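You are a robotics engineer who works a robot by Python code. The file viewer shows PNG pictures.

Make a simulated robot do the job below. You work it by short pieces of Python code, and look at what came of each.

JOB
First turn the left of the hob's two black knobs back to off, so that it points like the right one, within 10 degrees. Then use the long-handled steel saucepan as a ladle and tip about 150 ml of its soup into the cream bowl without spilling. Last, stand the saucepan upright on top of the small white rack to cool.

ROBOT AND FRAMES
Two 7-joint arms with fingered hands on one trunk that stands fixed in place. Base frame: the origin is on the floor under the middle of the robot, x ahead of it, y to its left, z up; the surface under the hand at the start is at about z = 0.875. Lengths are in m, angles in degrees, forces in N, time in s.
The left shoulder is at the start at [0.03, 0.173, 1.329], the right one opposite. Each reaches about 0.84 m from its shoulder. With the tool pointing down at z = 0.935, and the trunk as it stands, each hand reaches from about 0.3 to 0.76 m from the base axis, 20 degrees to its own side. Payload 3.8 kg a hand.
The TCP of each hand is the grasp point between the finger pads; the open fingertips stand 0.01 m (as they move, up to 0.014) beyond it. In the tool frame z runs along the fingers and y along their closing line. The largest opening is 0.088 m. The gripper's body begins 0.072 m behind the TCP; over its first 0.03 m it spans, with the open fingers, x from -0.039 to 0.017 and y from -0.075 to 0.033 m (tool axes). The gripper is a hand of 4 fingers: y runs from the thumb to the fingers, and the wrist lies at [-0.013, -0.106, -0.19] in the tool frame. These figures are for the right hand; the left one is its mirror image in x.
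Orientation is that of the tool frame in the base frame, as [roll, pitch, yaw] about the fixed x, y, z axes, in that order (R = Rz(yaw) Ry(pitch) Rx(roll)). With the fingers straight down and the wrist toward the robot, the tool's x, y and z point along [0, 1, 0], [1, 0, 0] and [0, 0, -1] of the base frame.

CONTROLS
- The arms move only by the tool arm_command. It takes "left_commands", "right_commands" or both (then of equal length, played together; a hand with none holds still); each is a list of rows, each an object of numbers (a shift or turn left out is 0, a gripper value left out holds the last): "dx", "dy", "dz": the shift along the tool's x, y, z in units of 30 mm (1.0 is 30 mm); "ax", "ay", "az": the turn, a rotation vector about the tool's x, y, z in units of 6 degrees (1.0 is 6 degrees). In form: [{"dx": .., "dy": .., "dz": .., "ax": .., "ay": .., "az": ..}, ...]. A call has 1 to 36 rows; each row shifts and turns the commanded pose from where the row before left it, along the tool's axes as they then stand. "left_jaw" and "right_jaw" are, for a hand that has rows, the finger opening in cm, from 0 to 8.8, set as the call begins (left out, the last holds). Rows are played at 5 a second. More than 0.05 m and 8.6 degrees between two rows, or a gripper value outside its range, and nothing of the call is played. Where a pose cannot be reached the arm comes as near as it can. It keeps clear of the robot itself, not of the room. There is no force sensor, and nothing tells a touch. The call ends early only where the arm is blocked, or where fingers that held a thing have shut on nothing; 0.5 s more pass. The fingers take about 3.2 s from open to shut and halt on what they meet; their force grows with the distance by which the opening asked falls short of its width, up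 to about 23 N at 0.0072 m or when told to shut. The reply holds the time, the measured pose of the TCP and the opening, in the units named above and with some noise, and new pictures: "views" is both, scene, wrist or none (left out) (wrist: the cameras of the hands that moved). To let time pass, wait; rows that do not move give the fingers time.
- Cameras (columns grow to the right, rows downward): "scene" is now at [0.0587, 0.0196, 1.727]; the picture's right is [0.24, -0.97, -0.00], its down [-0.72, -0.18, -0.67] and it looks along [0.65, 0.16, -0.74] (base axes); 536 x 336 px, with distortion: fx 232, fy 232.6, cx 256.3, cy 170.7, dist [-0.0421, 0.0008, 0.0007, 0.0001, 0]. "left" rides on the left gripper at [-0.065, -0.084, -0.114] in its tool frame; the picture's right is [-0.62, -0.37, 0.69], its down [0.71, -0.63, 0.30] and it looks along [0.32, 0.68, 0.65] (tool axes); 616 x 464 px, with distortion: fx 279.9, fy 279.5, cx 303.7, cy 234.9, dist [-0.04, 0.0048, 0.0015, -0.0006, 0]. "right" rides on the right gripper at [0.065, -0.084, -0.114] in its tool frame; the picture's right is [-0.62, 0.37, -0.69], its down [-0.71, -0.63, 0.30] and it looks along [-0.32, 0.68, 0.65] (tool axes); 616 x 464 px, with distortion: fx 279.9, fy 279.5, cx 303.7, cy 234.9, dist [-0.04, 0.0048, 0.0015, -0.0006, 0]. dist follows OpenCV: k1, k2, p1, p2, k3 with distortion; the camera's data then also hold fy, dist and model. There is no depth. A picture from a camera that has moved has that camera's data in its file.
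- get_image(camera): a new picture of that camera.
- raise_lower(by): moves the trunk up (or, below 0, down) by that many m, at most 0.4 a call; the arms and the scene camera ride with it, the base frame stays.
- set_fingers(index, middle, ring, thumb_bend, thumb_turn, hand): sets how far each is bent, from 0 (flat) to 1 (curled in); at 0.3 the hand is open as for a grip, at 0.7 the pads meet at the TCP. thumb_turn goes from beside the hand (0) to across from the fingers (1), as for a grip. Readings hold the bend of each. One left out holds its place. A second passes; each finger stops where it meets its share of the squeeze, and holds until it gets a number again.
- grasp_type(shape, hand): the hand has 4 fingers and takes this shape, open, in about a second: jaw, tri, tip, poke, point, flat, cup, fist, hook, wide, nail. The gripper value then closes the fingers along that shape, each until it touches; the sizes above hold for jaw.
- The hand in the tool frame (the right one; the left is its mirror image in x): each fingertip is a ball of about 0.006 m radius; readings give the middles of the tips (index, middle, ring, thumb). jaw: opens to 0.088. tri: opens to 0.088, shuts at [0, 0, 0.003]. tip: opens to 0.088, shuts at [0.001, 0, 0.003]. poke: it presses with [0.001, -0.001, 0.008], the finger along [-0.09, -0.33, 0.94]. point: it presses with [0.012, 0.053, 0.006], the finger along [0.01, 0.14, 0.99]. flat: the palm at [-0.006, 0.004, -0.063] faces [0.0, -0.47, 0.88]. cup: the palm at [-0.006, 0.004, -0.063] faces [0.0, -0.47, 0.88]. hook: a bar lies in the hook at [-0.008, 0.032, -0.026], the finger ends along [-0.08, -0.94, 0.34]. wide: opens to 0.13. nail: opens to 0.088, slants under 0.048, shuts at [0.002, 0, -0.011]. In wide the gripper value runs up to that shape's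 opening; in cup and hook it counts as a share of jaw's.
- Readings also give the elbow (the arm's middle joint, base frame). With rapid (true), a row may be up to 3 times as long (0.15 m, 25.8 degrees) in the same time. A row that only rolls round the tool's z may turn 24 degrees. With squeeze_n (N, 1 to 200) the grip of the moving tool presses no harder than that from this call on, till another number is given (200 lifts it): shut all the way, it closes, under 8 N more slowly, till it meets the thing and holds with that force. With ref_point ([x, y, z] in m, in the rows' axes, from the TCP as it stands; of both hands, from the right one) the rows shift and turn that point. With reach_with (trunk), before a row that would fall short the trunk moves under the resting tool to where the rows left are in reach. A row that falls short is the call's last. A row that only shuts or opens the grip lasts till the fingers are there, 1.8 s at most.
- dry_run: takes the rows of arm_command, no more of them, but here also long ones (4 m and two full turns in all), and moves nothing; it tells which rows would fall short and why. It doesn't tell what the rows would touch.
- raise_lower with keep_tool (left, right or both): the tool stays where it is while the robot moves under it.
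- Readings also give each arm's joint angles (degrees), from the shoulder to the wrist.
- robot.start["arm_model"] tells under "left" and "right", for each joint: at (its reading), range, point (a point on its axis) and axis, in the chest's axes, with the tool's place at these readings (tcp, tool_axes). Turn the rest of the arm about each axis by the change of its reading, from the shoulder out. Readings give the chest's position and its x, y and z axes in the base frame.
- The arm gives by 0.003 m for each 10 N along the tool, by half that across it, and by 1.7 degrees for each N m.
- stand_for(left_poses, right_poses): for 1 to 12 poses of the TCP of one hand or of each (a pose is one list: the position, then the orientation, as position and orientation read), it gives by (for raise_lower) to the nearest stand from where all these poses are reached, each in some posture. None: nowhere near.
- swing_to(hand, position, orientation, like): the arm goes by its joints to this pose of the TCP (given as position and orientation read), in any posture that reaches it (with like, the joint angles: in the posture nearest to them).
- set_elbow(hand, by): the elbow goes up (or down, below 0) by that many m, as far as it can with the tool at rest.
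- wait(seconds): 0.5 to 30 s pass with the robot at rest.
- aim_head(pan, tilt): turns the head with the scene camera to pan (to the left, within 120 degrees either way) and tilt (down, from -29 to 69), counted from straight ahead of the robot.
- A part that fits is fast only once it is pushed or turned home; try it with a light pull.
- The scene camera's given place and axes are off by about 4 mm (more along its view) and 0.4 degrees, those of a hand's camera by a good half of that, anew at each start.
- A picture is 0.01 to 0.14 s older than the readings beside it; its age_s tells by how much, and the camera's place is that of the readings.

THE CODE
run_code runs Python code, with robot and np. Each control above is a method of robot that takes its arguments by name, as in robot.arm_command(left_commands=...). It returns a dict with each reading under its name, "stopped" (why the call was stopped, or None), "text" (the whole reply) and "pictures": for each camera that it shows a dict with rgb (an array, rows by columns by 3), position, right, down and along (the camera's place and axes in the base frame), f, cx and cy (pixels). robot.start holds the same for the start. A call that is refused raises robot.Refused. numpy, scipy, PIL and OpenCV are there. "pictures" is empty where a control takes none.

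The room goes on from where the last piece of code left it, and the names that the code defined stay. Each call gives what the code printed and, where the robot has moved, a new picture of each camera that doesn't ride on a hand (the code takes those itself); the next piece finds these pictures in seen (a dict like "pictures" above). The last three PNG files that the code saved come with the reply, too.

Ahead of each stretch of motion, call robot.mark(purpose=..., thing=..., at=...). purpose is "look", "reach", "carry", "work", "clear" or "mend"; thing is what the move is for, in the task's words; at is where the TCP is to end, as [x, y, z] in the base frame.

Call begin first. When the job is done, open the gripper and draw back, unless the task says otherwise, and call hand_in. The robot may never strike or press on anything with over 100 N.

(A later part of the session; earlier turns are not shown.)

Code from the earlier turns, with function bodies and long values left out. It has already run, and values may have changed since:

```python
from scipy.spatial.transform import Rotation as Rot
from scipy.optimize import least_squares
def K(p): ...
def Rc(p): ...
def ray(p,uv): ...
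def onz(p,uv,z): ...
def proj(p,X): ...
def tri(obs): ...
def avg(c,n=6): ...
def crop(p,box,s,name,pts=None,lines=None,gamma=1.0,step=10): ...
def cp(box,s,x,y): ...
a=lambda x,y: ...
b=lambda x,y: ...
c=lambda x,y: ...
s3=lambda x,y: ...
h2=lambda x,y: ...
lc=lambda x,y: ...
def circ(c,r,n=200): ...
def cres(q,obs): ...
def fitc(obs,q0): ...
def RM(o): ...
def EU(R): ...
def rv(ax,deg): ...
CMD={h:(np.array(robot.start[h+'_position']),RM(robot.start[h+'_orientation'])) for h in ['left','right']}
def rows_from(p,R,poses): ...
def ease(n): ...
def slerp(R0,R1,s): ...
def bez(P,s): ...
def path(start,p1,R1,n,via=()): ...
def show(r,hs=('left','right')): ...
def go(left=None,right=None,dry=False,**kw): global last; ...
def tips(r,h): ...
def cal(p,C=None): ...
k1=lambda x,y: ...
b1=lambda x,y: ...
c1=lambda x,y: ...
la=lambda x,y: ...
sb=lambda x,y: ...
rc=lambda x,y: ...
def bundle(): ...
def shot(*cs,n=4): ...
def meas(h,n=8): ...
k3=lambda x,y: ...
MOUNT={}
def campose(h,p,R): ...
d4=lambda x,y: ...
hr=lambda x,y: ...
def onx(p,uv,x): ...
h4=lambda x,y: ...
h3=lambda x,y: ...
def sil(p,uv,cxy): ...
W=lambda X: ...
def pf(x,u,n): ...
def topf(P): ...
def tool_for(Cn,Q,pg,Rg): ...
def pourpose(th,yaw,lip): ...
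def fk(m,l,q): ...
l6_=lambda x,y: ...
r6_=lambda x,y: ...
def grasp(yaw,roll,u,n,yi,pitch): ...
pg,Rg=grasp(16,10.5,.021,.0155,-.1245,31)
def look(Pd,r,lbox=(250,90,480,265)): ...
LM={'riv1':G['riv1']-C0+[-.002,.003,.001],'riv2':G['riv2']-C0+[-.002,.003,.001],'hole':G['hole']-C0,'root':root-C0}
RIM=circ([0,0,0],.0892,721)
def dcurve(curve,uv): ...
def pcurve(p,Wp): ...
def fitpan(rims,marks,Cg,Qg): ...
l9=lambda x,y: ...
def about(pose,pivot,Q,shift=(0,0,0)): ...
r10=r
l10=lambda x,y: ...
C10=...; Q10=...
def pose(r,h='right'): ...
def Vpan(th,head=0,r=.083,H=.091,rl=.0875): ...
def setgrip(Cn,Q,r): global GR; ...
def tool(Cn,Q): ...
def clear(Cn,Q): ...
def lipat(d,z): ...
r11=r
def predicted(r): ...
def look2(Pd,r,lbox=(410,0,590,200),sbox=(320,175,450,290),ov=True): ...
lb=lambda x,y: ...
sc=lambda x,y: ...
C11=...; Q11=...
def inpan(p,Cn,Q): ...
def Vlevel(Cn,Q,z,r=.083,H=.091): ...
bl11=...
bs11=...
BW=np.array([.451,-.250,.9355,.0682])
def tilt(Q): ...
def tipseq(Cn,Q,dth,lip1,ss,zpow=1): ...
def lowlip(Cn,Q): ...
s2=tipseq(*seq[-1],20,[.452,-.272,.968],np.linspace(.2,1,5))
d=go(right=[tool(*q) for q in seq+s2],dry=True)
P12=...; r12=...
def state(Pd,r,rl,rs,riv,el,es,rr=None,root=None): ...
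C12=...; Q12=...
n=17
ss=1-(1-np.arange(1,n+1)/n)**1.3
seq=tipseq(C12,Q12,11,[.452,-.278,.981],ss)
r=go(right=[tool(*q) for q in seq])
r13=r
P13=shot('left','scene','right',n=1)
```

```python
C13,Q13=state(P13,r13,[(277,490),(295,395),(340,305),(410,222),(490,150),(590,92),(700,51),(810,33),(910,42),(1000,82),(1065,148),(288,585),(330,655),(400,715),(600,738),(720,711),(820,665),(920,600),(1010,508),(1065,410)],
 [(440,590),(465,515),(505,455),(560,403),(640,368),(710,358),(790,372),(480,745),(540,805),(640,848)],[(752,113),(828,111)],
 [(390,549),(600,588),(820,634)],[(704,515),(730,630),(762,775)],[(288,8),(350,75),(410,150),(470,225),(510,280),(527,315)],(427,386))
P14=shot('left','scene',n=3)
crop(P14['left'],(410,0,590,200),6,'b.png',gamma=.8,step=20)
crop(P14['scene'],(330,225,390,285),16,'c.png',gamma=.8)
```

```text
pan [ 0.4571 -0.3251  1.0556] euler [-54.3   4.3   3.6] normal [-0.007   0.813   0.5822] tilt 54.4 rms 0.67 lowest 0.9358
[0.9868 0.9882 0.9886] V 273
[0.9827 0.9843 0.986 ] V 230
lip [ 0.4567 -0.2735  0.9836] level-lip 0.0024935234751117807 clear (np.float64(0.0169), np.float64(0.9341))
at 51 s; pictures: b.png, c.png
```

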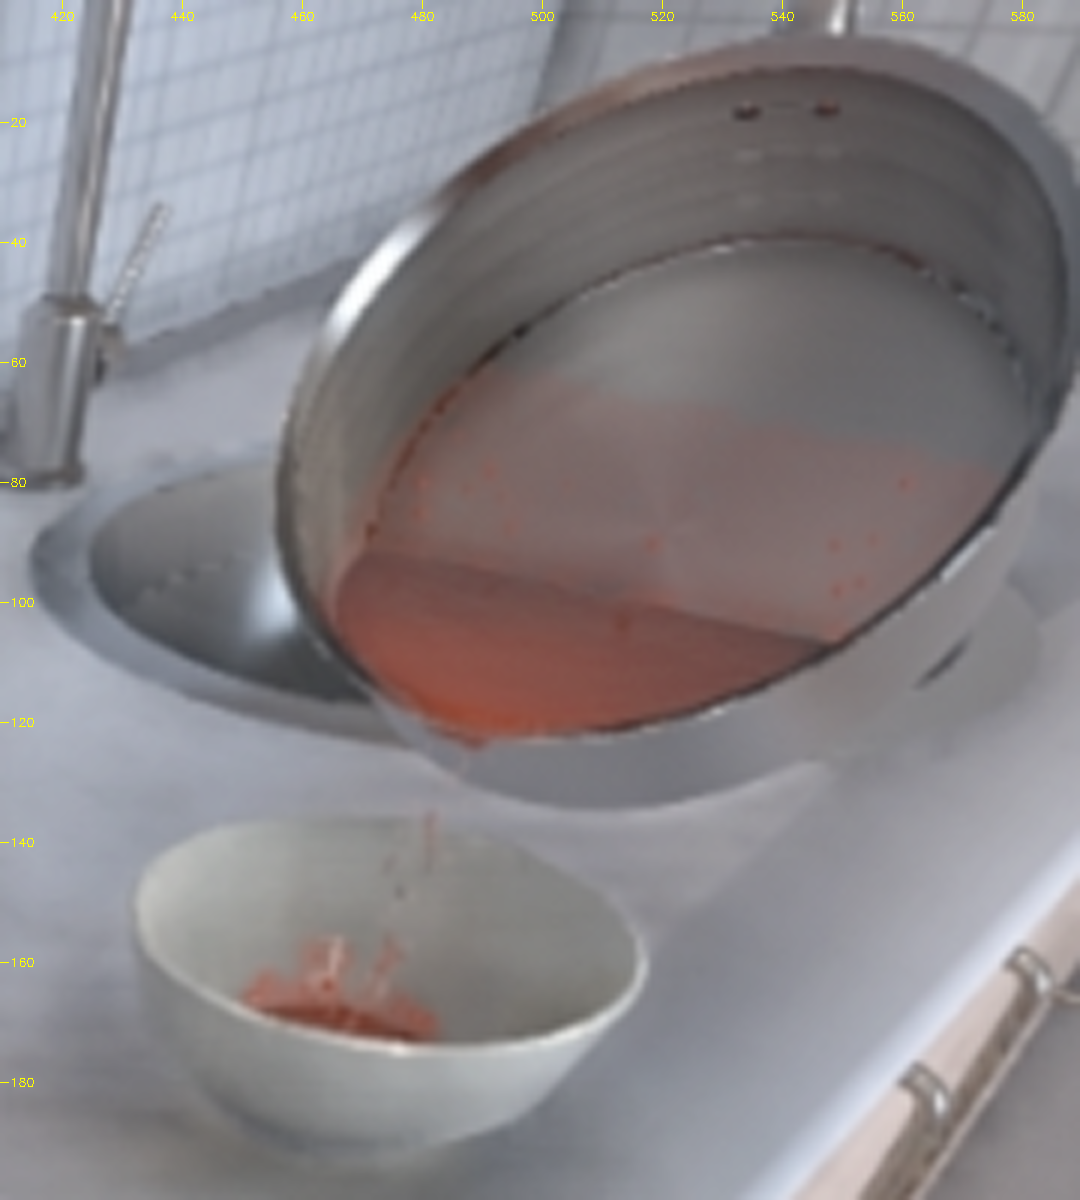

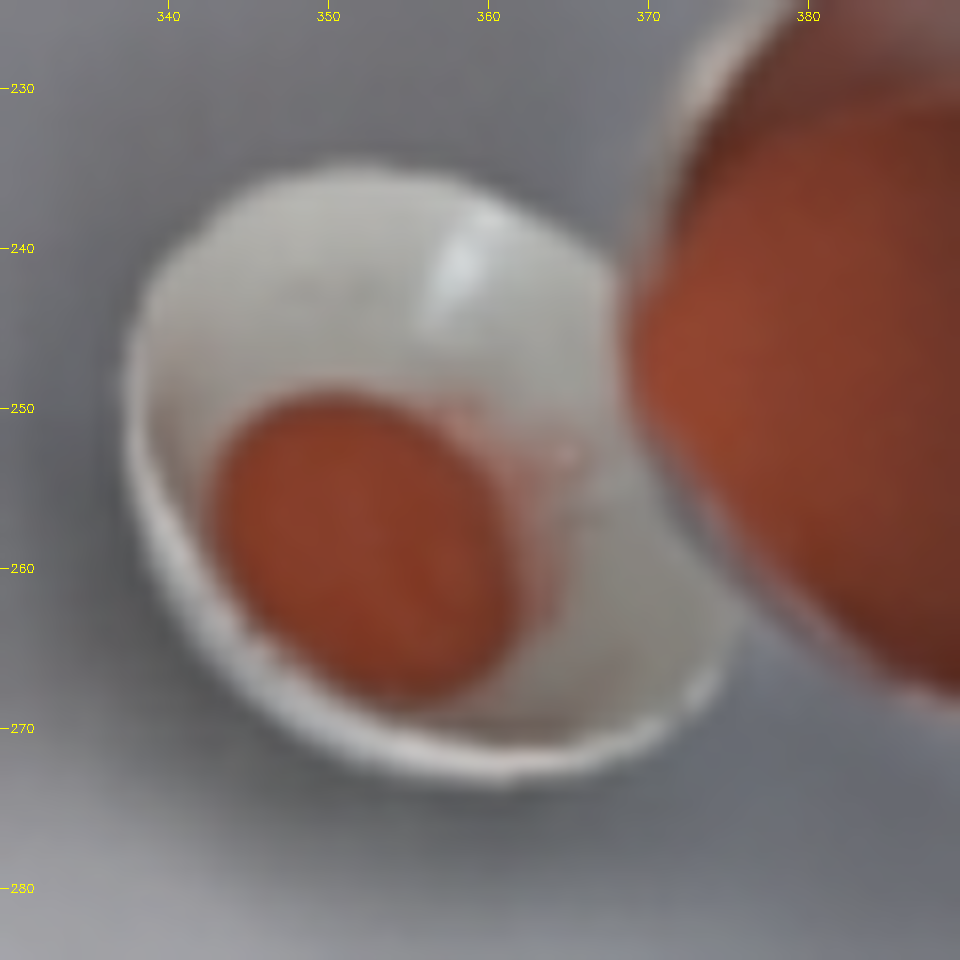

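```python
sz=lambda x,y:cp((330,225),16,x,y)
def pool(Pd,sp,lp,sr,lr):
    Sq,Lq=cal(Pd['scene']),cal(Pd['left'])
    Bq,e=fitc([(Sq,sr),(Lq,lr)],BW);print('bowl rim',Bq,e)
    for nm,o in(('both',[(Sq,sp),(Lq,lp)]),('scene',[(Sq,sp)]),('left',[(Lq,lp)])):
        r_=least_squares(lambda q:cres(np.r_[Bq[:2],q],o),[.9,.05]);print(nm,'depth below rim',round(Bq[2]-r_.x[0],4),'z,r',r_.x,np.std(r_.fun).round(2))
    print('free',fitc([(Sq,sp),(Lq,lp)],[*BW[:2],.9,.05]))
pool(P14,[sz(*q) for q in [(208,510),(230,445),(275,405),(335,392),(410,410),(480,470),(518,550),(522,630),(490,685),(420,712),(340,695),(240,605)]],[lb(*q) for q in [(262,1008),(320,1004),(380,1014),(425,1035)]],bs11,bl11)
FLOOR=circ([0,0,-.0884],.0835,361)
def state(Pd,r,rl,rs,riv,el,es,fl,rr=None,root=None):
    Lq,Sq=[cal(Pd[k]) for k in('left','scene')];Cg,Qg=predicted(r)
    def un(x): return Cg+x[:3],Rot.from_rotvec(x[3:6]).as_matrix()@Qg
    def zs(Cn,Q):
        E=np.array([onz(inpan(Lq,Cn,Q),lb(*q),-.0884) for q in el]+[onz(inpan(Sq,Cn,Q),sc(*q),-.0884) for q in es]);return (Cn+E@Q.T)[:,2]
    def res(x):
        Cn,Q=un(x);o=[]
        for p,f,pts,cv in((Lq,lb,rl,RIM),(Sq,sc,rs,RIM),(Lq,lb,fl,FLOOR)):
            cv=pcurve(p,Cn+cv@Q.T);o+=[dcurve(cv,np.array(f(*q))) for q in pts]
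        for k,q in zip(('riv1','riv2'),riv): o+=list(proj(Lq,Cn+Q@LM[k])[0]-lb(*q))
        z=zs(Cn,Q);o+=list((z-z.mean())/.001)
        return np.array(o)
    r_=least_squares(res,np.zeros(6),x_scale=[.001]*3+[.01]*3);Cn,Q=un(r_.x);z=zs(Cn,Q)
    print('pan',Cn,EU(Q).round(1),'tilt',tilt(Q).round(1),'rms',np.sqrt(np.mean(r_.fun**2)).round(2),'V',round(Vlevel(Cn,Q,z.mean(),H=.0884)),z,'\n lip',lowlip(Cn,Q),'level-lip',round(z.mean()-lowlip(Cn,Q)[2],4),'clear',clear(Cn,Q));return Cn,Q
state(P12,r12,[(293,460),(312,358),(362,275),(425,203),(510,142),(605,90),(710,54),(820,39),(920,46),(1010,78),(1070,128),(312,560),(370,625),(450,670),(570,686),(700,673),(830,627),(950,555),(1030,478)],
 [(447,620),(462,520),(510,448),(590,388),(670,367),(760,362),(850,385),(920,445),(470,730),(540,800),(620,838),(720,853),(810,845)],[(756,127),(833,125)],
 [(400,530),(600,568),(810,614)],[(724,510),(755,660),(792,820)],[(432,435),(487,386),(560,340),(645,308),(760,289),(850,294),(920,317),(980,360),(1020,430)])
C13,Q13=state(P13,r13,[(277,490),(295,395),(340,305),(410,222),(490,150),(590,92),(700,51),(810,33),(910,42),(1000,82),(1065,148),(288,585),(330,655),(400,715),(600,738),(720,711),(820,665),(920,600),(1010,508),(1065,410)],
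 [(440,590),(465,515),(505,455),(560,403),(640,368),(710,358),(790,372),(480,745),(540,805),(640,848)],[(752,113),(828,111)],
 [(390,549),(600,588),(820,634)],[(704,515),(730,630),(762,775)],[(385,505),(435,412),(490,357),(570,300),(660,264),(770,241),(850,245),(905,260),(960,288),(1005,335),(1035,400)])
for th in range(50,70,1): print(th,round(Vpan(th,H=.0884)),round(Vpan(th,.002,H=.0884)),end=' | ')
```

```text
bowl rim [ 0.4505 -0.2496  0.9358  0.0682] 0.49
both depth below rim 0.049 z,r [0.8869 0.0363] 0.27
scene depth below rim 0.0488 z,r [0.887  0.0363] 0.21
left depth below rim 0.0476 z,r [0.8883 0.0341] 0.38
free (array([ 0.4498, -0.2491,  0.8874,  0.0362]), np.float64(0.25))
pan [ 0.4557 -0.3316  1.0627] [-43.9   4.1   6.2] tilt 44.0 rms 0.51 V 277 [0.9928 0.9932 0.9925 0.9923 0.9921 0.9928] 
 lip [ 0.4536 -0.268   1.0012] level-lip -0.0086 clear (np.float64(0.013), np.float64(0.939))
pan [ 0.4561 -0.3234  1.0566] [-53.3   3.7   4.4] tilt 53.4 rms 0.74 V 264 [0.9879 0.9889 0.9889 0.9859 0.9867 0.9875] 
 lip [ 0.4547 -0.2707  0.9855] level-lip 0.0021 clear (np.float64(0.0156), np.float64(0.9347))
50 300 327 | 51 284 311 | 52 269 294 | 53 254 279 | 54 239 264 | 55 226 250 | 56 213 236 | 57 200 222 | 58 188 210 | 59 176 197 | 60 165 185 | 61 154 174 | 62 144 163 | 63 133 152 | 64 124 142 | 65 115 132 | 66 106 123 | 67 97 113 | 68 89 105 | 69 81 96 |
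at 51 s; pictures: none, as the robot has not moved
```

```python
setgrip(C13,Q13,r13);CMD['right']=pose(r13)
n=20;ss=np.arange(1,n+1)/n
seq=tipseq(C13,Q13,10,[.451,-.270,.972],ss)
print([clear(*q)[0] for q in seq[::4]+seq[-1:]],tilt(seq[-1][1]))
robot.mark(purpose='work',thing='soup into the cream bowl',at=tool(*seq[-1])[0].tolist())
r=go(right=[tool(*q) for q in seq])
Pm=shot('left',n=1)
r=robot.wait(seconds=1.5);r15=last=r
P15=shot('left','scene',n=2);print(topf(r['right_fingertips']))
crop(P15['left'],(410,0,590,200),6,'a.png',gamma=.8,step=20)
crop(P15['scene'],(330,225,390,285),16,'b.png',gamma=.8)
crop(P15['scene'],(320,175,450,290),9,'c.png',gamma=.8)
```

```text
[np.float64(0.0156), np.float64(0.0155), np.float64(0.0156), np.float64(0.0153), np.float64(0.0151), np.float64(0.0149)] 63.322002119817256
t 55.9 stopped None chest [0.0013, -0.0009, 1.3227]
right [0.5021, -0.4023, 1.1458] [154.6, 45.1, 122.3] w 0.0001 bend [1.0, 1.0, 1.0, 0.76, 0.13] 
  q [-9.2, 67.8, -76.5, 116.9, -41.6, -96.6, -5.9] elbow [0.3328, -0.1993, 1.4371] 
  err [ 0.0021  0.     -0.0007] [-0.15  0.05 -0.26]
[[ 0.006  -0.0034  0.0169]
 [-0.0086 -0.0046  0.0129]
 [-0.0232 -0.0059  0.0098]
 [ 0.0409  0.046   0.0076]]
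at 58 s; pictures: scene, a.png, b.png, c.png
```

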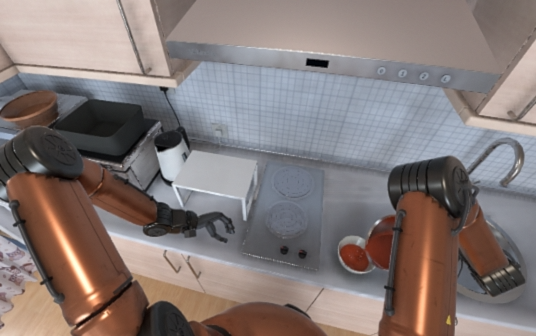

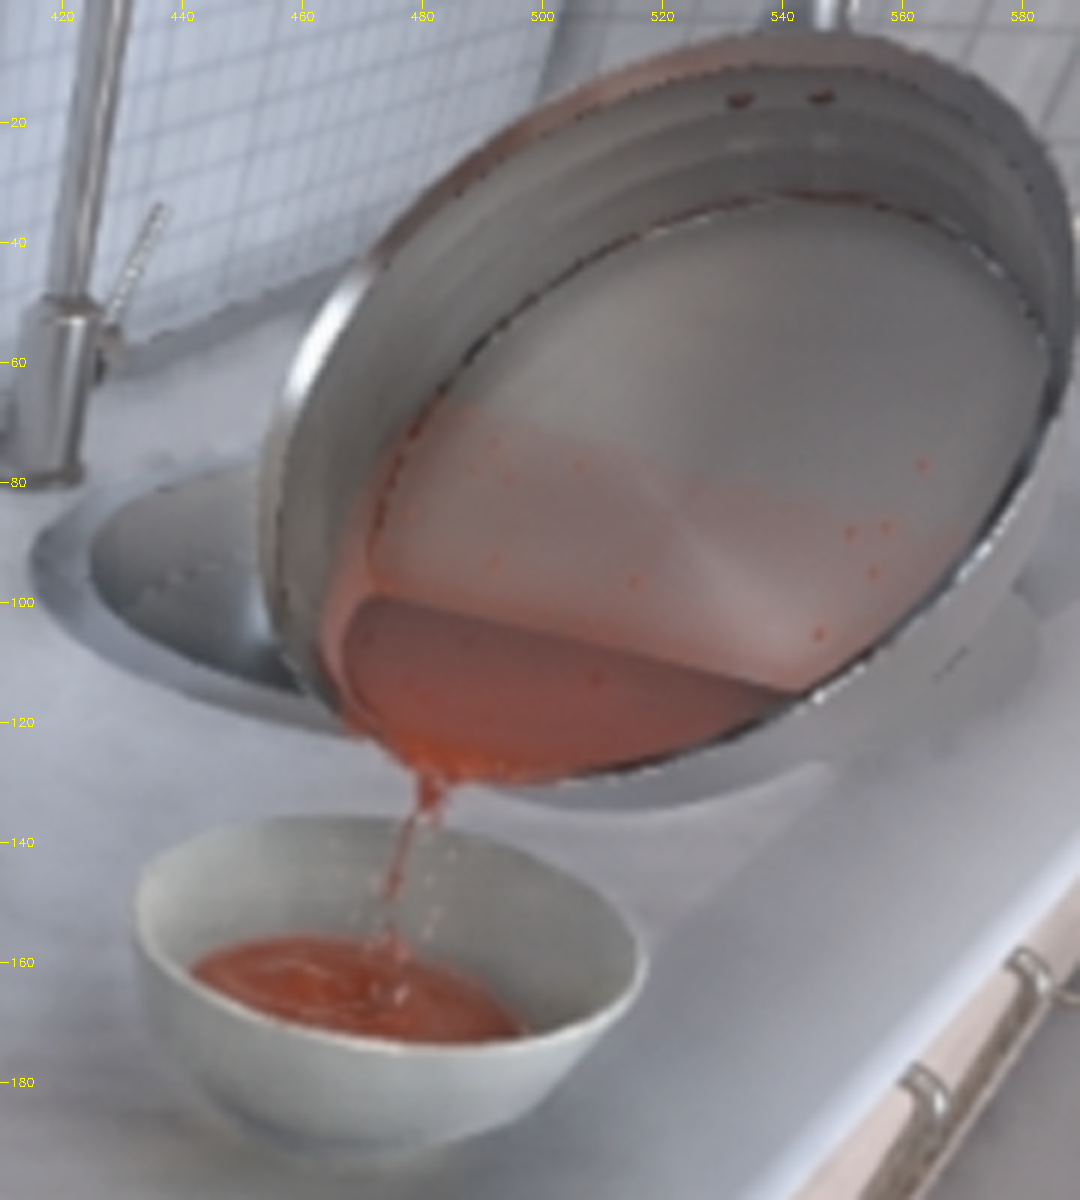

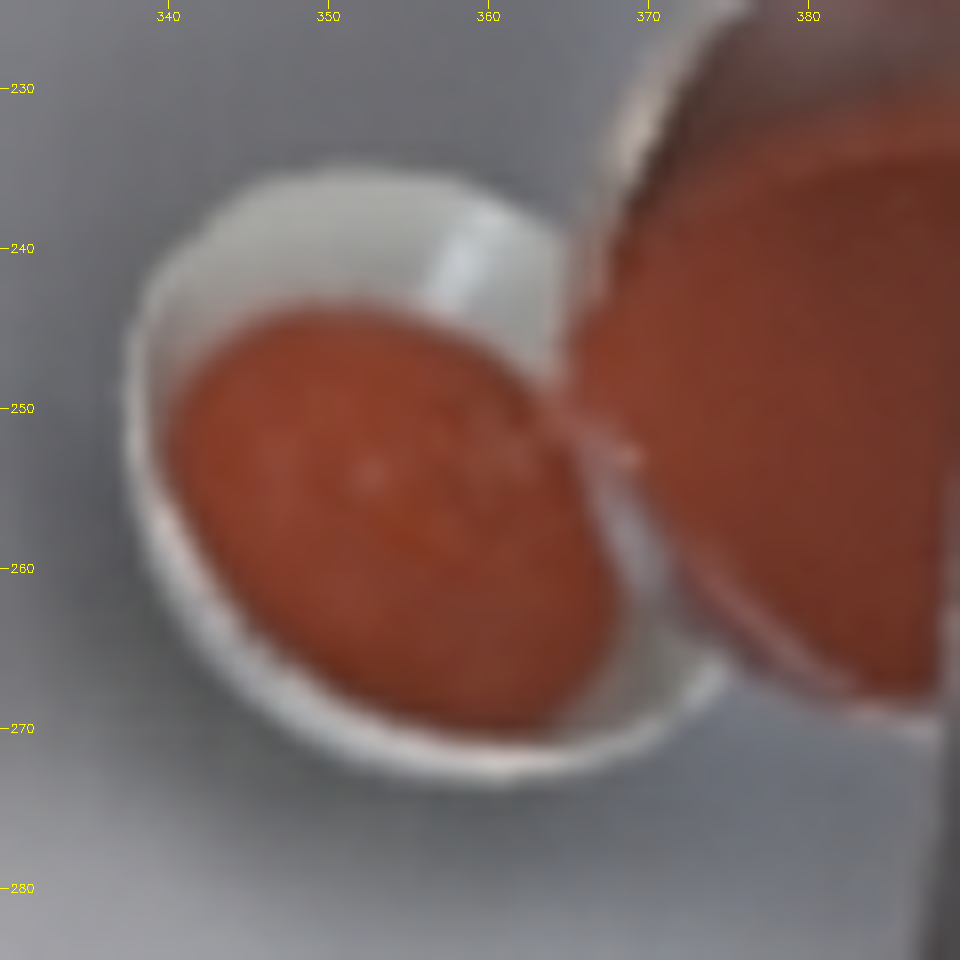

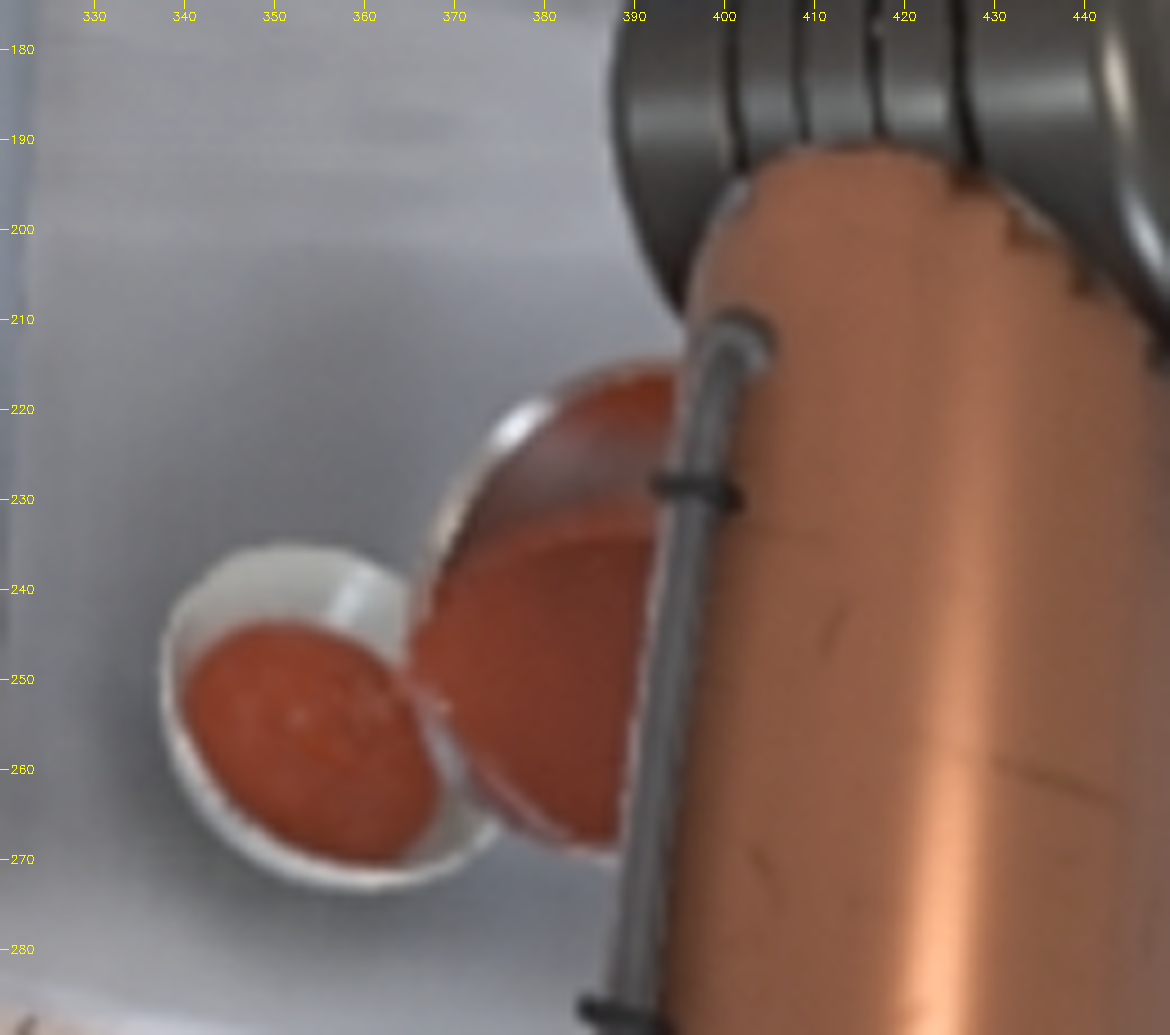

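```python
pool(P15,[sz(*q) for q in [(175,405),(215,350),(275,315),(340,305),(420,322),(490,360),(585,495),(615,570),(617,635),(590,690),(555,725)]],[lb(*q) for q in [(192,968),(225,945),(280,936),(340,938),(440,960),(485,983),(515,1010),(527,1030)]],bs11,bl11)
C15,Q15=state(P15,r15,[(257,520),(272,420),(312,320),(375,238),(460,162),(560,98),(670,55),(790,33),(890,36),(980,70),(1050,135),(1076,230),(265,600),(300,685),(360,745),(560,781),(680,755),(815,698),(920,615),(985,550),(1060,410)],
 [(420,580),(445,510),(490,435),(550,388),(620,362),(670,356),(450,760),(510,820),(590,852)],[(741,99),(822,96)],
 [(390,597),(600,644),(780,690)],[],[(370,555),(385,490),(420,425),(470,358),(540,293),(640,238),(740,205),(830,196),(920,217),(995,270),(1045,340)])
P16=shot('left','scene','right',n=3)
crop(P16['left'],(420,110,530,200),11,'a.png',gamma=.8)
crop(P16['scene'],(330,225,390,285),16,'b.png',gamma=.8)
crop(P16['right'],(0,0,616,464),2,'c.png',gamma=.7,step=50)
```

```text
bowl rim [ 0.4504 -0.2495  0.936   0.0681] 0.49
both depth below rim 0.0328 z,r [0.9033 0.0503] 0.35
scene depth below rim 0.0352 z,r [0.9008 0.0512] 0.32
left depth below rim 0.0321 z,r [0.9039 0.0494] 0.32
free (array([ 0.4495, -0.2482,  0.9039,  0.0505]), np.float64(0.32))
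pan [ 0.4547 -0.3083  1.0535] [-61.3   3.7   2.2] tilt 61.4 rms 0.63 V 165 [0.9782 0.9787 0.9781] 
 lip [ 0.4546 -0.2659  0.9758] level-lip 0.0025 clear (np.float64(0.0143), np.float64(0.9358))
at 63 s; pictures: a.png, b.png, c.png
```

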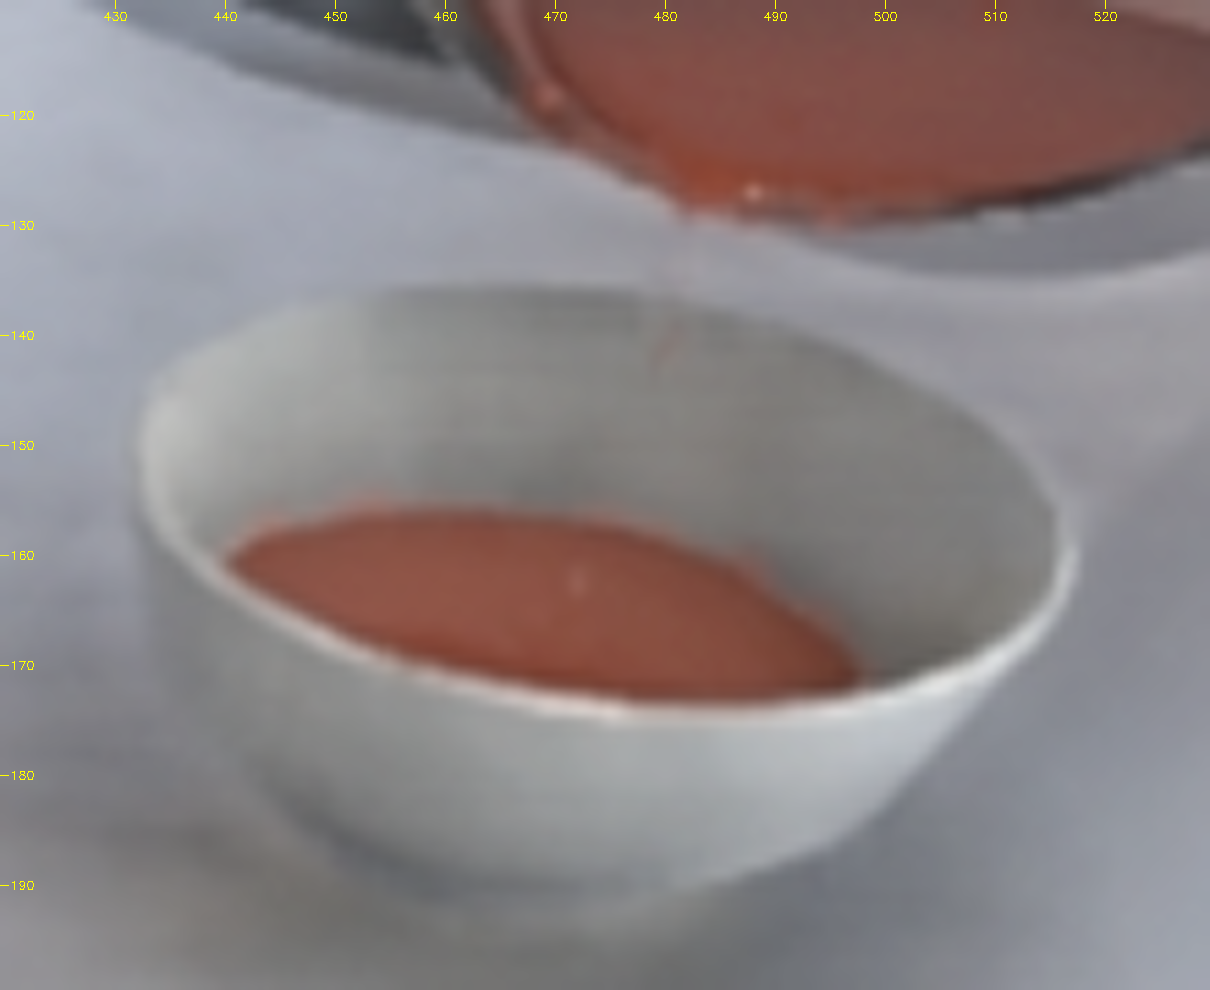

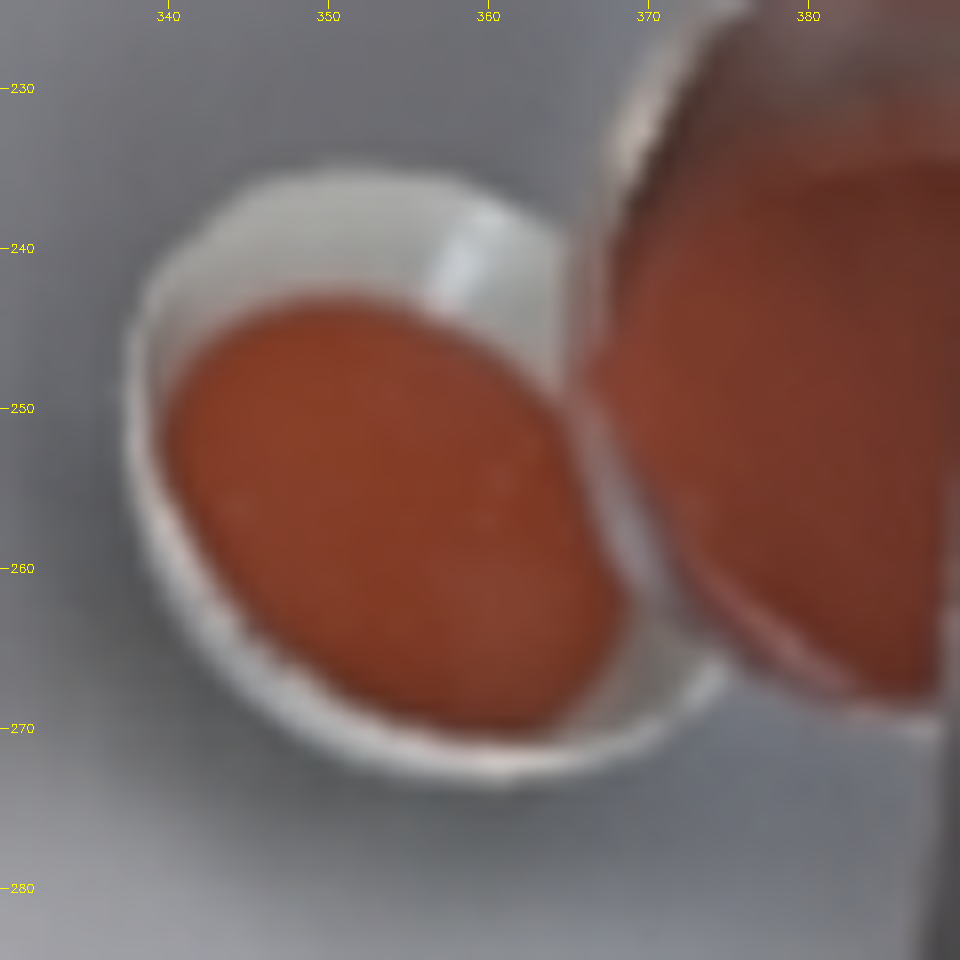

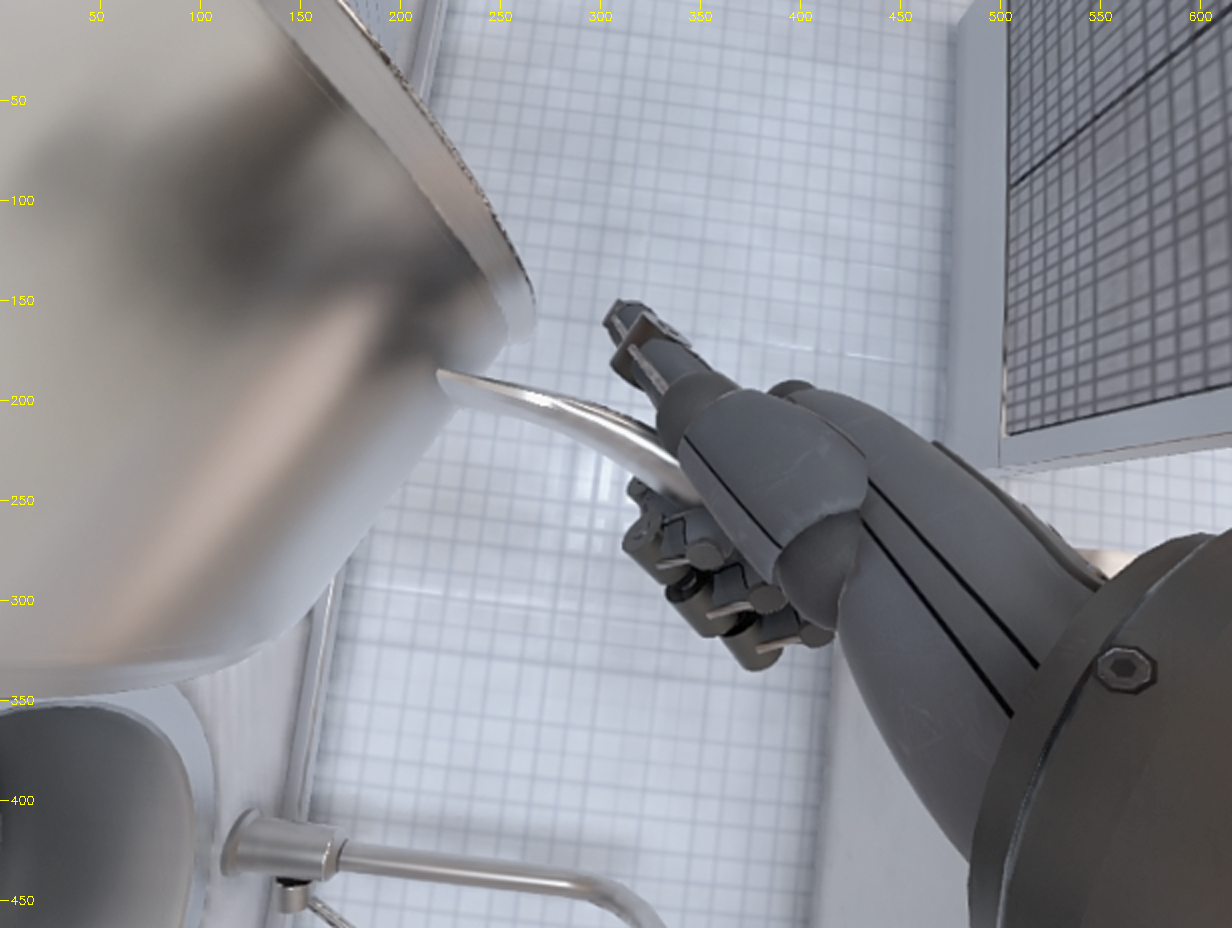

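```python
lz=lambda x,y:cp((420,110),11,x,y)
lr16=[lz(*q) for q in [(137,450),(160,380),(230,328),(340,297),(480,283),(620,288),(760,316),(880,362),(985,425),(1076,560),(1045,630),(960,685),(850,712),(700,722),(560,713),(420,686),(300,642),(200,575)]]
sr16=[sz(*q) for q in [(122,400),(145,290),(200,225),(280,172),(370,163),(460,183),(540,225),(725,680),(670,735),(590,772),(500,783),(400,770),(300,730),(210,655),(150,550)]]
pool(P16,[sz(*q) for q in [(168,400),(205,345),(270,308),(340,296),(420,313),(490,350),(550,405),(620,570),(626,630),(600,685),(565,718)]],[lz(*q) for q in [(228,562),(270,534),(360,515),(460,509),(560,515),(660,537),(740,572),(810,615),(855,665)]],sr16+bs11,lr16+bl11)
from scipy.interpolate import PchipInterpolator as PC
for zb in(.879,.882):
    f=PC([zb,.887,.9033,.936],np.array([.018,.0363,.0505,.0655])**2)
    print(zb,[(z,round(np.pi*float(f.integrate(zb,z))*1e6)) for z in(.887,.9033,.9045,.906,.907,.908,.909)])
```

```text
bowl rim [ 0.4499 -0.2483  0.9367  0.0681] 0.51
both depth below rim 0.0344 z,r [0.9023 0.0528] 0.28
scene depth below rim 0.0316 z,r [0.9051 0.0523] 0.16
left depth below rim 0.0339 z,r [0.9028 0.0519] 0.28
free (array([ 0.4501, -0.2487,  0.9021,  0.0528]), np.float64(0.28))
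0.879 [(0.887, 21), (0.9033, 123), (0.9045, 132), (0.906, 145), (0.907, 154), (0.908, 163), (0.909, 172)]
0.882 [(0.887, 14), (0.9033, 116), (0.9045, 126), (0.906, 139), (0.907, 147), (0.908, 156), (0.909, 165)]
at 63 s; pictures: none, as the robot has not moved
```

```python
setgrip(C15,Q15,r15);CMD['right']=pose(r15)
n=6;ss=np.arange(1,n+1)/n
seq=tipseq(C15,Q15,3.4,[.453,-.267,.973],ss)
print([clear(*q)[0] for q in seq],tilt(seq[-1][1]))
robot.mark(purpose='work',thing='soup into the cream bowl',at=tool(*seq[-1])[0].tolist())
r=go(right=[tool(*q) for q in seq])
r=robot.wait(seconds=2.5);r17=last=r
P17=shot('left','scene','right',n=2);print(topf(r['right_fingertips']))
crop(P17['left'],(410,0,590,200),6,'a.png',gamma=.8,step=20)
crop(P17['scene'],(330,225,390,285),16,'b.png',gamma=.8)
crop(P17['left'],(420,110,530,200),11,'c.png',gamma=.8)
```

```text
[np.float64(0.0146), np.float64(0.0149), np.float64(0.0153), np.float64(0.0155), np.float64(0.0157), np.float64(0.0159)] 64.77289115064772
t 64.3 stopped None chest [0.0012, -0.0008, 1.3227]
right [0.4974, -0.3926, 1.1515] [156.9, 48.4, 123.9] w 0.0001 bend [1.0, 1.0, 1.0, 0.76, 0.13] 
  q [-12.2, 68.0, -77.3, 120.1, -40.0, -96.0, -9.5] elbow [0.3301, -0.1824, 1.4405] 
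  err [-0.0024  0.0007  0.0005] [-0.47 -0.01 -0.25]
[[ 0.006  -0.0034  0.0169]
 [-0.0086 -0.0046  0.0129]
 [-0.0232 -0.0059  0.0098]
 [ 0.0409  0.046   0.0076]]
at 68 s; pictures: scene, a.png, b.png, c.png
```

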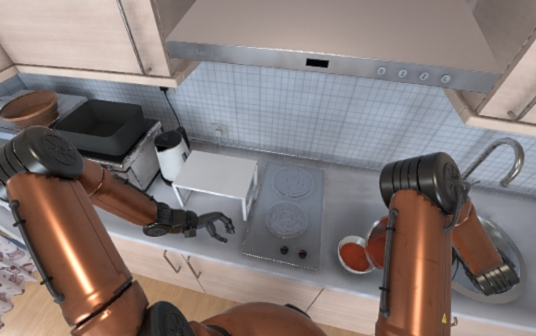

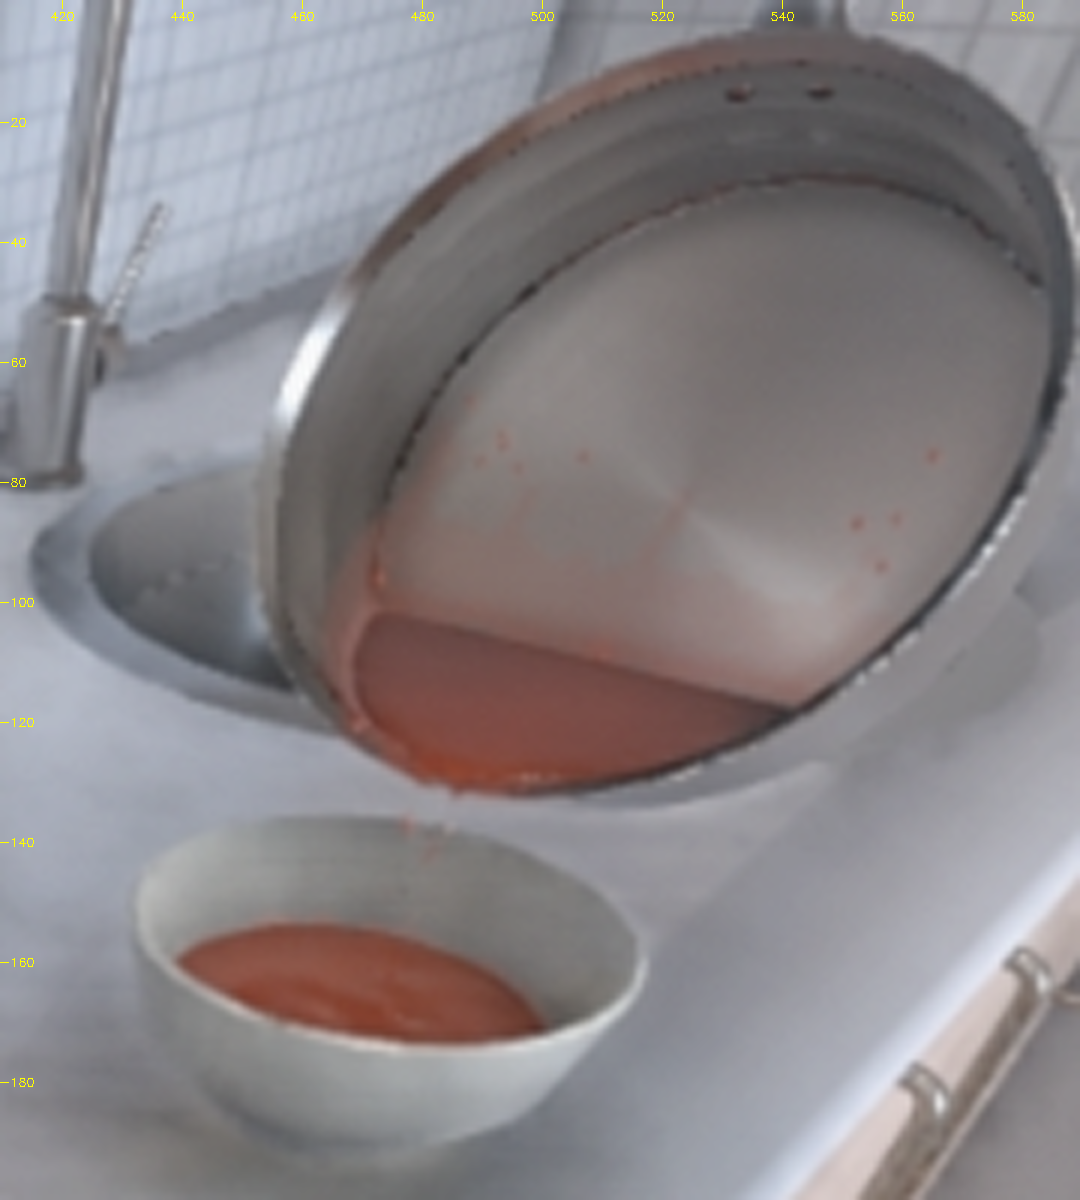

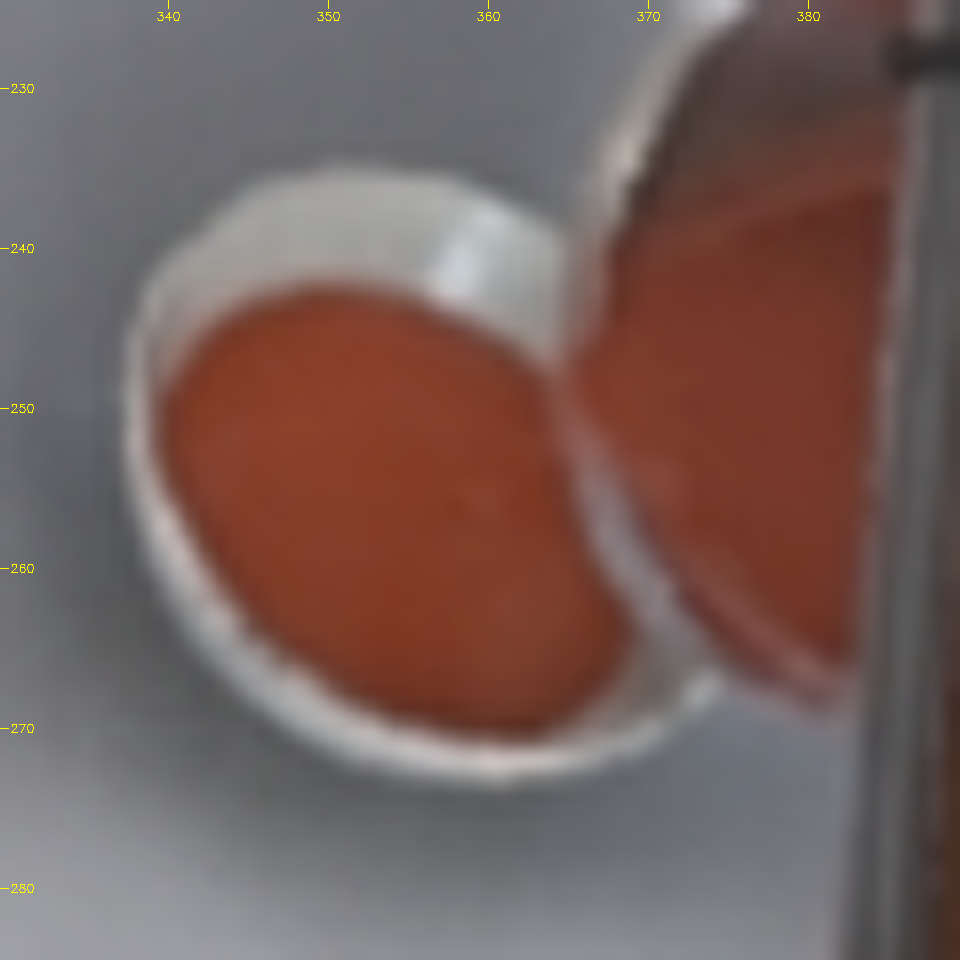

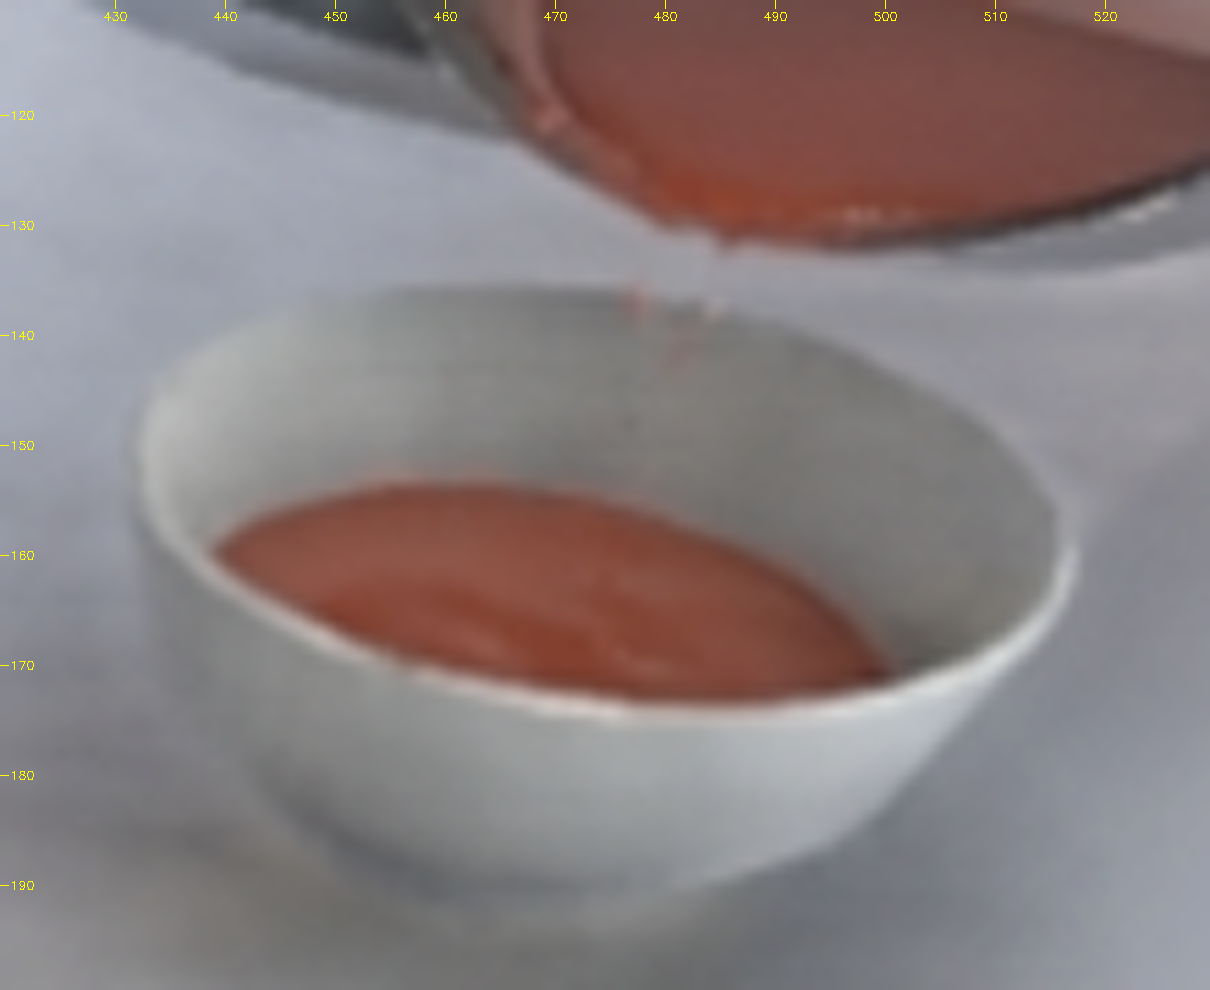

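```python
pool(P17,[sz(*q) for q in [(166,390),(200,338),(265,297),(340,284),(420,298),(490,333),(540,372),(630,615),(625,665),(595,700),(560,725)]],[lz(*q) for q in [(214,550),(265,516),(350,492),(460,481),(560,490),(660,512),(760,553),(830,600),(890,668)]],sr16+bs11,lr16+bl11)
C17,Q17=state(P17,r17,[(254,530),(268,420),(308,325),(368,240),(450,165),(550,98),(660,53),(780,28),(880,32),(975,68),(1045,130),(1076,230),(262,610),(300,698),(365,758),(560,793),(680,769),(800,715),(880,665),(990,550),(1055,420)],
 [((u-320+.5)*9-.5,(v-175+.5)*9-.5) for u,v in [sz(590,190),sz(640,80),sz(700,10),sz(700,660),sz(800,715)]],[(739,94),(820,92)],
 [(395,613),(600,664),(770,706)],[],[(385,500),(415,428),(465,355),(530,290),(630,227),(730,190),(830,177),(920,195),(985,232),(1035,280)])
go(right=[],dry=True) if False else None
def grip(Cn,Q,r):
    pm,Rm=pose(r);return Q.T@(pm-Cn),Q.T@Rm
g10,g11,g12,g17=grip(C10,Q10,r10),grip(C11,Q11,r11),grip(C12,Q12,r12),grip(C17,Q17,r17)
for g in(g10,g11,g12,g17): print(g[0],np.degrees(Rot.from_matrix(g[1]@Rg.T).as_rotvec()).round(1))
def mix(ga,gb,s): return ga[0]*(1-s)+gb[0]*s,slerp(ga[1],gb[1],s)
gl=mix(g11,g12,.3)
CMD['right']=pose(r17)
for yaw in(0,10,20):
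    Qr=rv([0,0,1],yaw);Cr=np.array([.62,.31,1.128]);pe,Re=Cr+Qr@gl[0],Qr@gl[1]
    print(yaw,pe,EU(Re),'wrist',pe+Re@[-.013,-.106,-.19],'cam',pe+Re@MOUNT['right'][0])
    Q1=rv([0,0,1],5)
    go(right=[pose(r12),pose(r11),(np.array([.47,-.33,1.12])+Q1@gl[0],Q1@gl[1]),(np.array([.6,0,1.17])+Q1@gl[0],Q1@gl[1]),(pe+[0,0,.04],Re),(pe,Re)],dry=True)
print(last['left_position'],last['left_elbow'])
```

```text
bowl rim [ 0.4499 -0.2484  0.9367  0.0681] 0.5
both depth below rim 0.0303 z,r [0.9064 0.0539] 0.26
scene depth below rim 0.0269 z,r [0.9098 0.0535] 0.15
left depth below rim 0.0298 z,r [0.9069 0.0531] 0.18
free (array([ 0.4502, -0.2486,  0.9062,  0.0539]), np.float64(0.26))
pan [ 0.4531 -0.303   1.053 ] [-64.5   3.9   1.8] tilt 64.5 rms 0.48 V 127 [0.9752 0.9749 0.9749] 
 lip [ 0.4532 -0.265   0.9731] level-lip 0.0019 clear (np.float64(0.0148), np.float64(0.9375))
[ 0.0289 -0.1243 -0.042 ] [ 14.1 -10.7  -1.4]
[ 0.0356 -0.1265 -0.0413] [ 13.7 -14.2  -3.3]
[ 0.036  -0.1294 -0.0412] [ 10.8 -15.   -3.1]
[ 0.0348 -0.1306 -0.0385] [  6.7 -18.7  -2.4]
0 [0.6558 0.1826 1.0867] [128.0896 -17.3173 107.6705] wrist [0.4578 0.0959 1.1151] cam [0.502  0.196  1.1105]
every row is in reach
right fingertips at the last pose, as now bent (base frame): [[0.612, 0.168, 1.115], [0.613, 0.153, 1.113], [0.616, 0.139, 1.111], [0.643, 0.205, 1.153]]
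10 [0.6773 0.1907 1.0867] [128.0896 -17.3173 117.6705] wrist [0.4974 0.071  1.1151] cam [0.5236 0.1772 1.1105]
every row is in reach
right fingertips at the last pose, as now bent (base frame): [[0.636, 0.17, 1.115], [0.641, 0.155, 1.113], [0.646, 0.141, 1.111], [0.661, 0.211, 1.153]]
20 [0.6972 0.2025 1.0867] [128.0896 -17.3173 127.6705] wrist [0.5408 0.0534 1.1151] cam [0.5482 0.1625 1.1105]
every row is in reach
right fingertips at the last pose, as now bent (base frame): [[0.661, 0.175, 1.115], [0.667, 0.161, 1.113], [0.675, 0.149, 1.111], [0.678, 0.22, 1.153]]
[0.3507, 0.1814, 1.071] [0.1987, 0.3987, 1.4812]
at 72 s; pictures: scene
```

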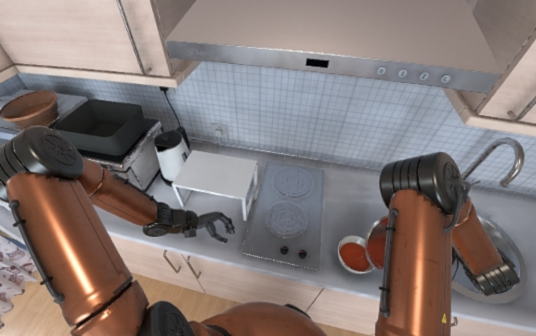

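```python
hp=np.array([0,-.15,-.0135])
def sag(g,deg):
    Qs=rv([1,0,0],deg);return hp+Qs@(g[0]-hp),Qs@g[1]
n=22;seq=[];ps=[]
l0=C17+Q17@[0,.089,0];Qe=rv([0,0,1],4)@rv([1,0,0],-2)
for s in ease(n):
    Qn=slerp(Q17,Qe,s);l=l0+np.array([.012*s**2,.02*s**2,.085*s+.05*s**2]);Cn=l-Qn@[0,.089,0]
    g=sag(g17,5.5*min(1,s/.7));seq.append((Cn,Qn));ps.append((Cn+Qn@g[0],Qn@g[1]))
print([clear(*q)[0] for q in seq[::2]],seq[-1][0],ps[-1][0]+ps[-1][1]@[-.013,-.106,-.19])
d=go(right=ps,dry=True)
if d['text'].startswith('every row'):
    robot.mark(purpose='carry',thing='long-handled steel saucepan',at=ps[-1][0].tolist())
    r=go(right=ps);r18=r;GR=g;print(topf(r['right_fingertips']))
    P18=shot('left','right','scene',n=2);look2(P18,r,lbox=(420,0,616,200))
```

```text
[np.float64(0.0148), np.float64(0.015), np.float64(0.0153), np.float64(0.0147), np.float64(0.0126), np.float64(0.0191), np.float64(0.0328), np.float64(0.048), np.float64(0.0622), np.float64(0.0732), np.float64(0.0792)] [ 0.4646 -0.3336  1.1109] [ 0.3143 -0.5577  1.0972]
every row is in reach
right fingertips at the last pose, as now bent (base frame): [[0.468, -0.477, 1.102], [0.471, -0.492, 1.101], [0.474, -0.506, 1.1], [0.494, -0.437, 1.141]]
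t 80.5 stopped None chest [0.0012, -0.001, 1.3228]
right [0.5105, -0.4601, 1.0794] [124.5, -13.8, 112.6] w 0.0001 bend [1.0, 1.0, 1.0, 0.81, 0.13] 
  q [31.4, 72.4, -46.0, 76.5, -50.1, -104.3, 47.0] elbow [0.2827, -0.3739, 1.3304] 
  err [0.0021 0.0002 0.0005] [ 0.46 -0.27  0.54]
[[ 0.0059 -0.0054  0.0171]
 [-0.0093 -0.0062  0.0137]
 [-0.0232 -0.0059  0.0098]
 [ 0.0331  0.0474  0.0041]]
at 81 s; pictures: scene, a.png, b.png, c.png
```

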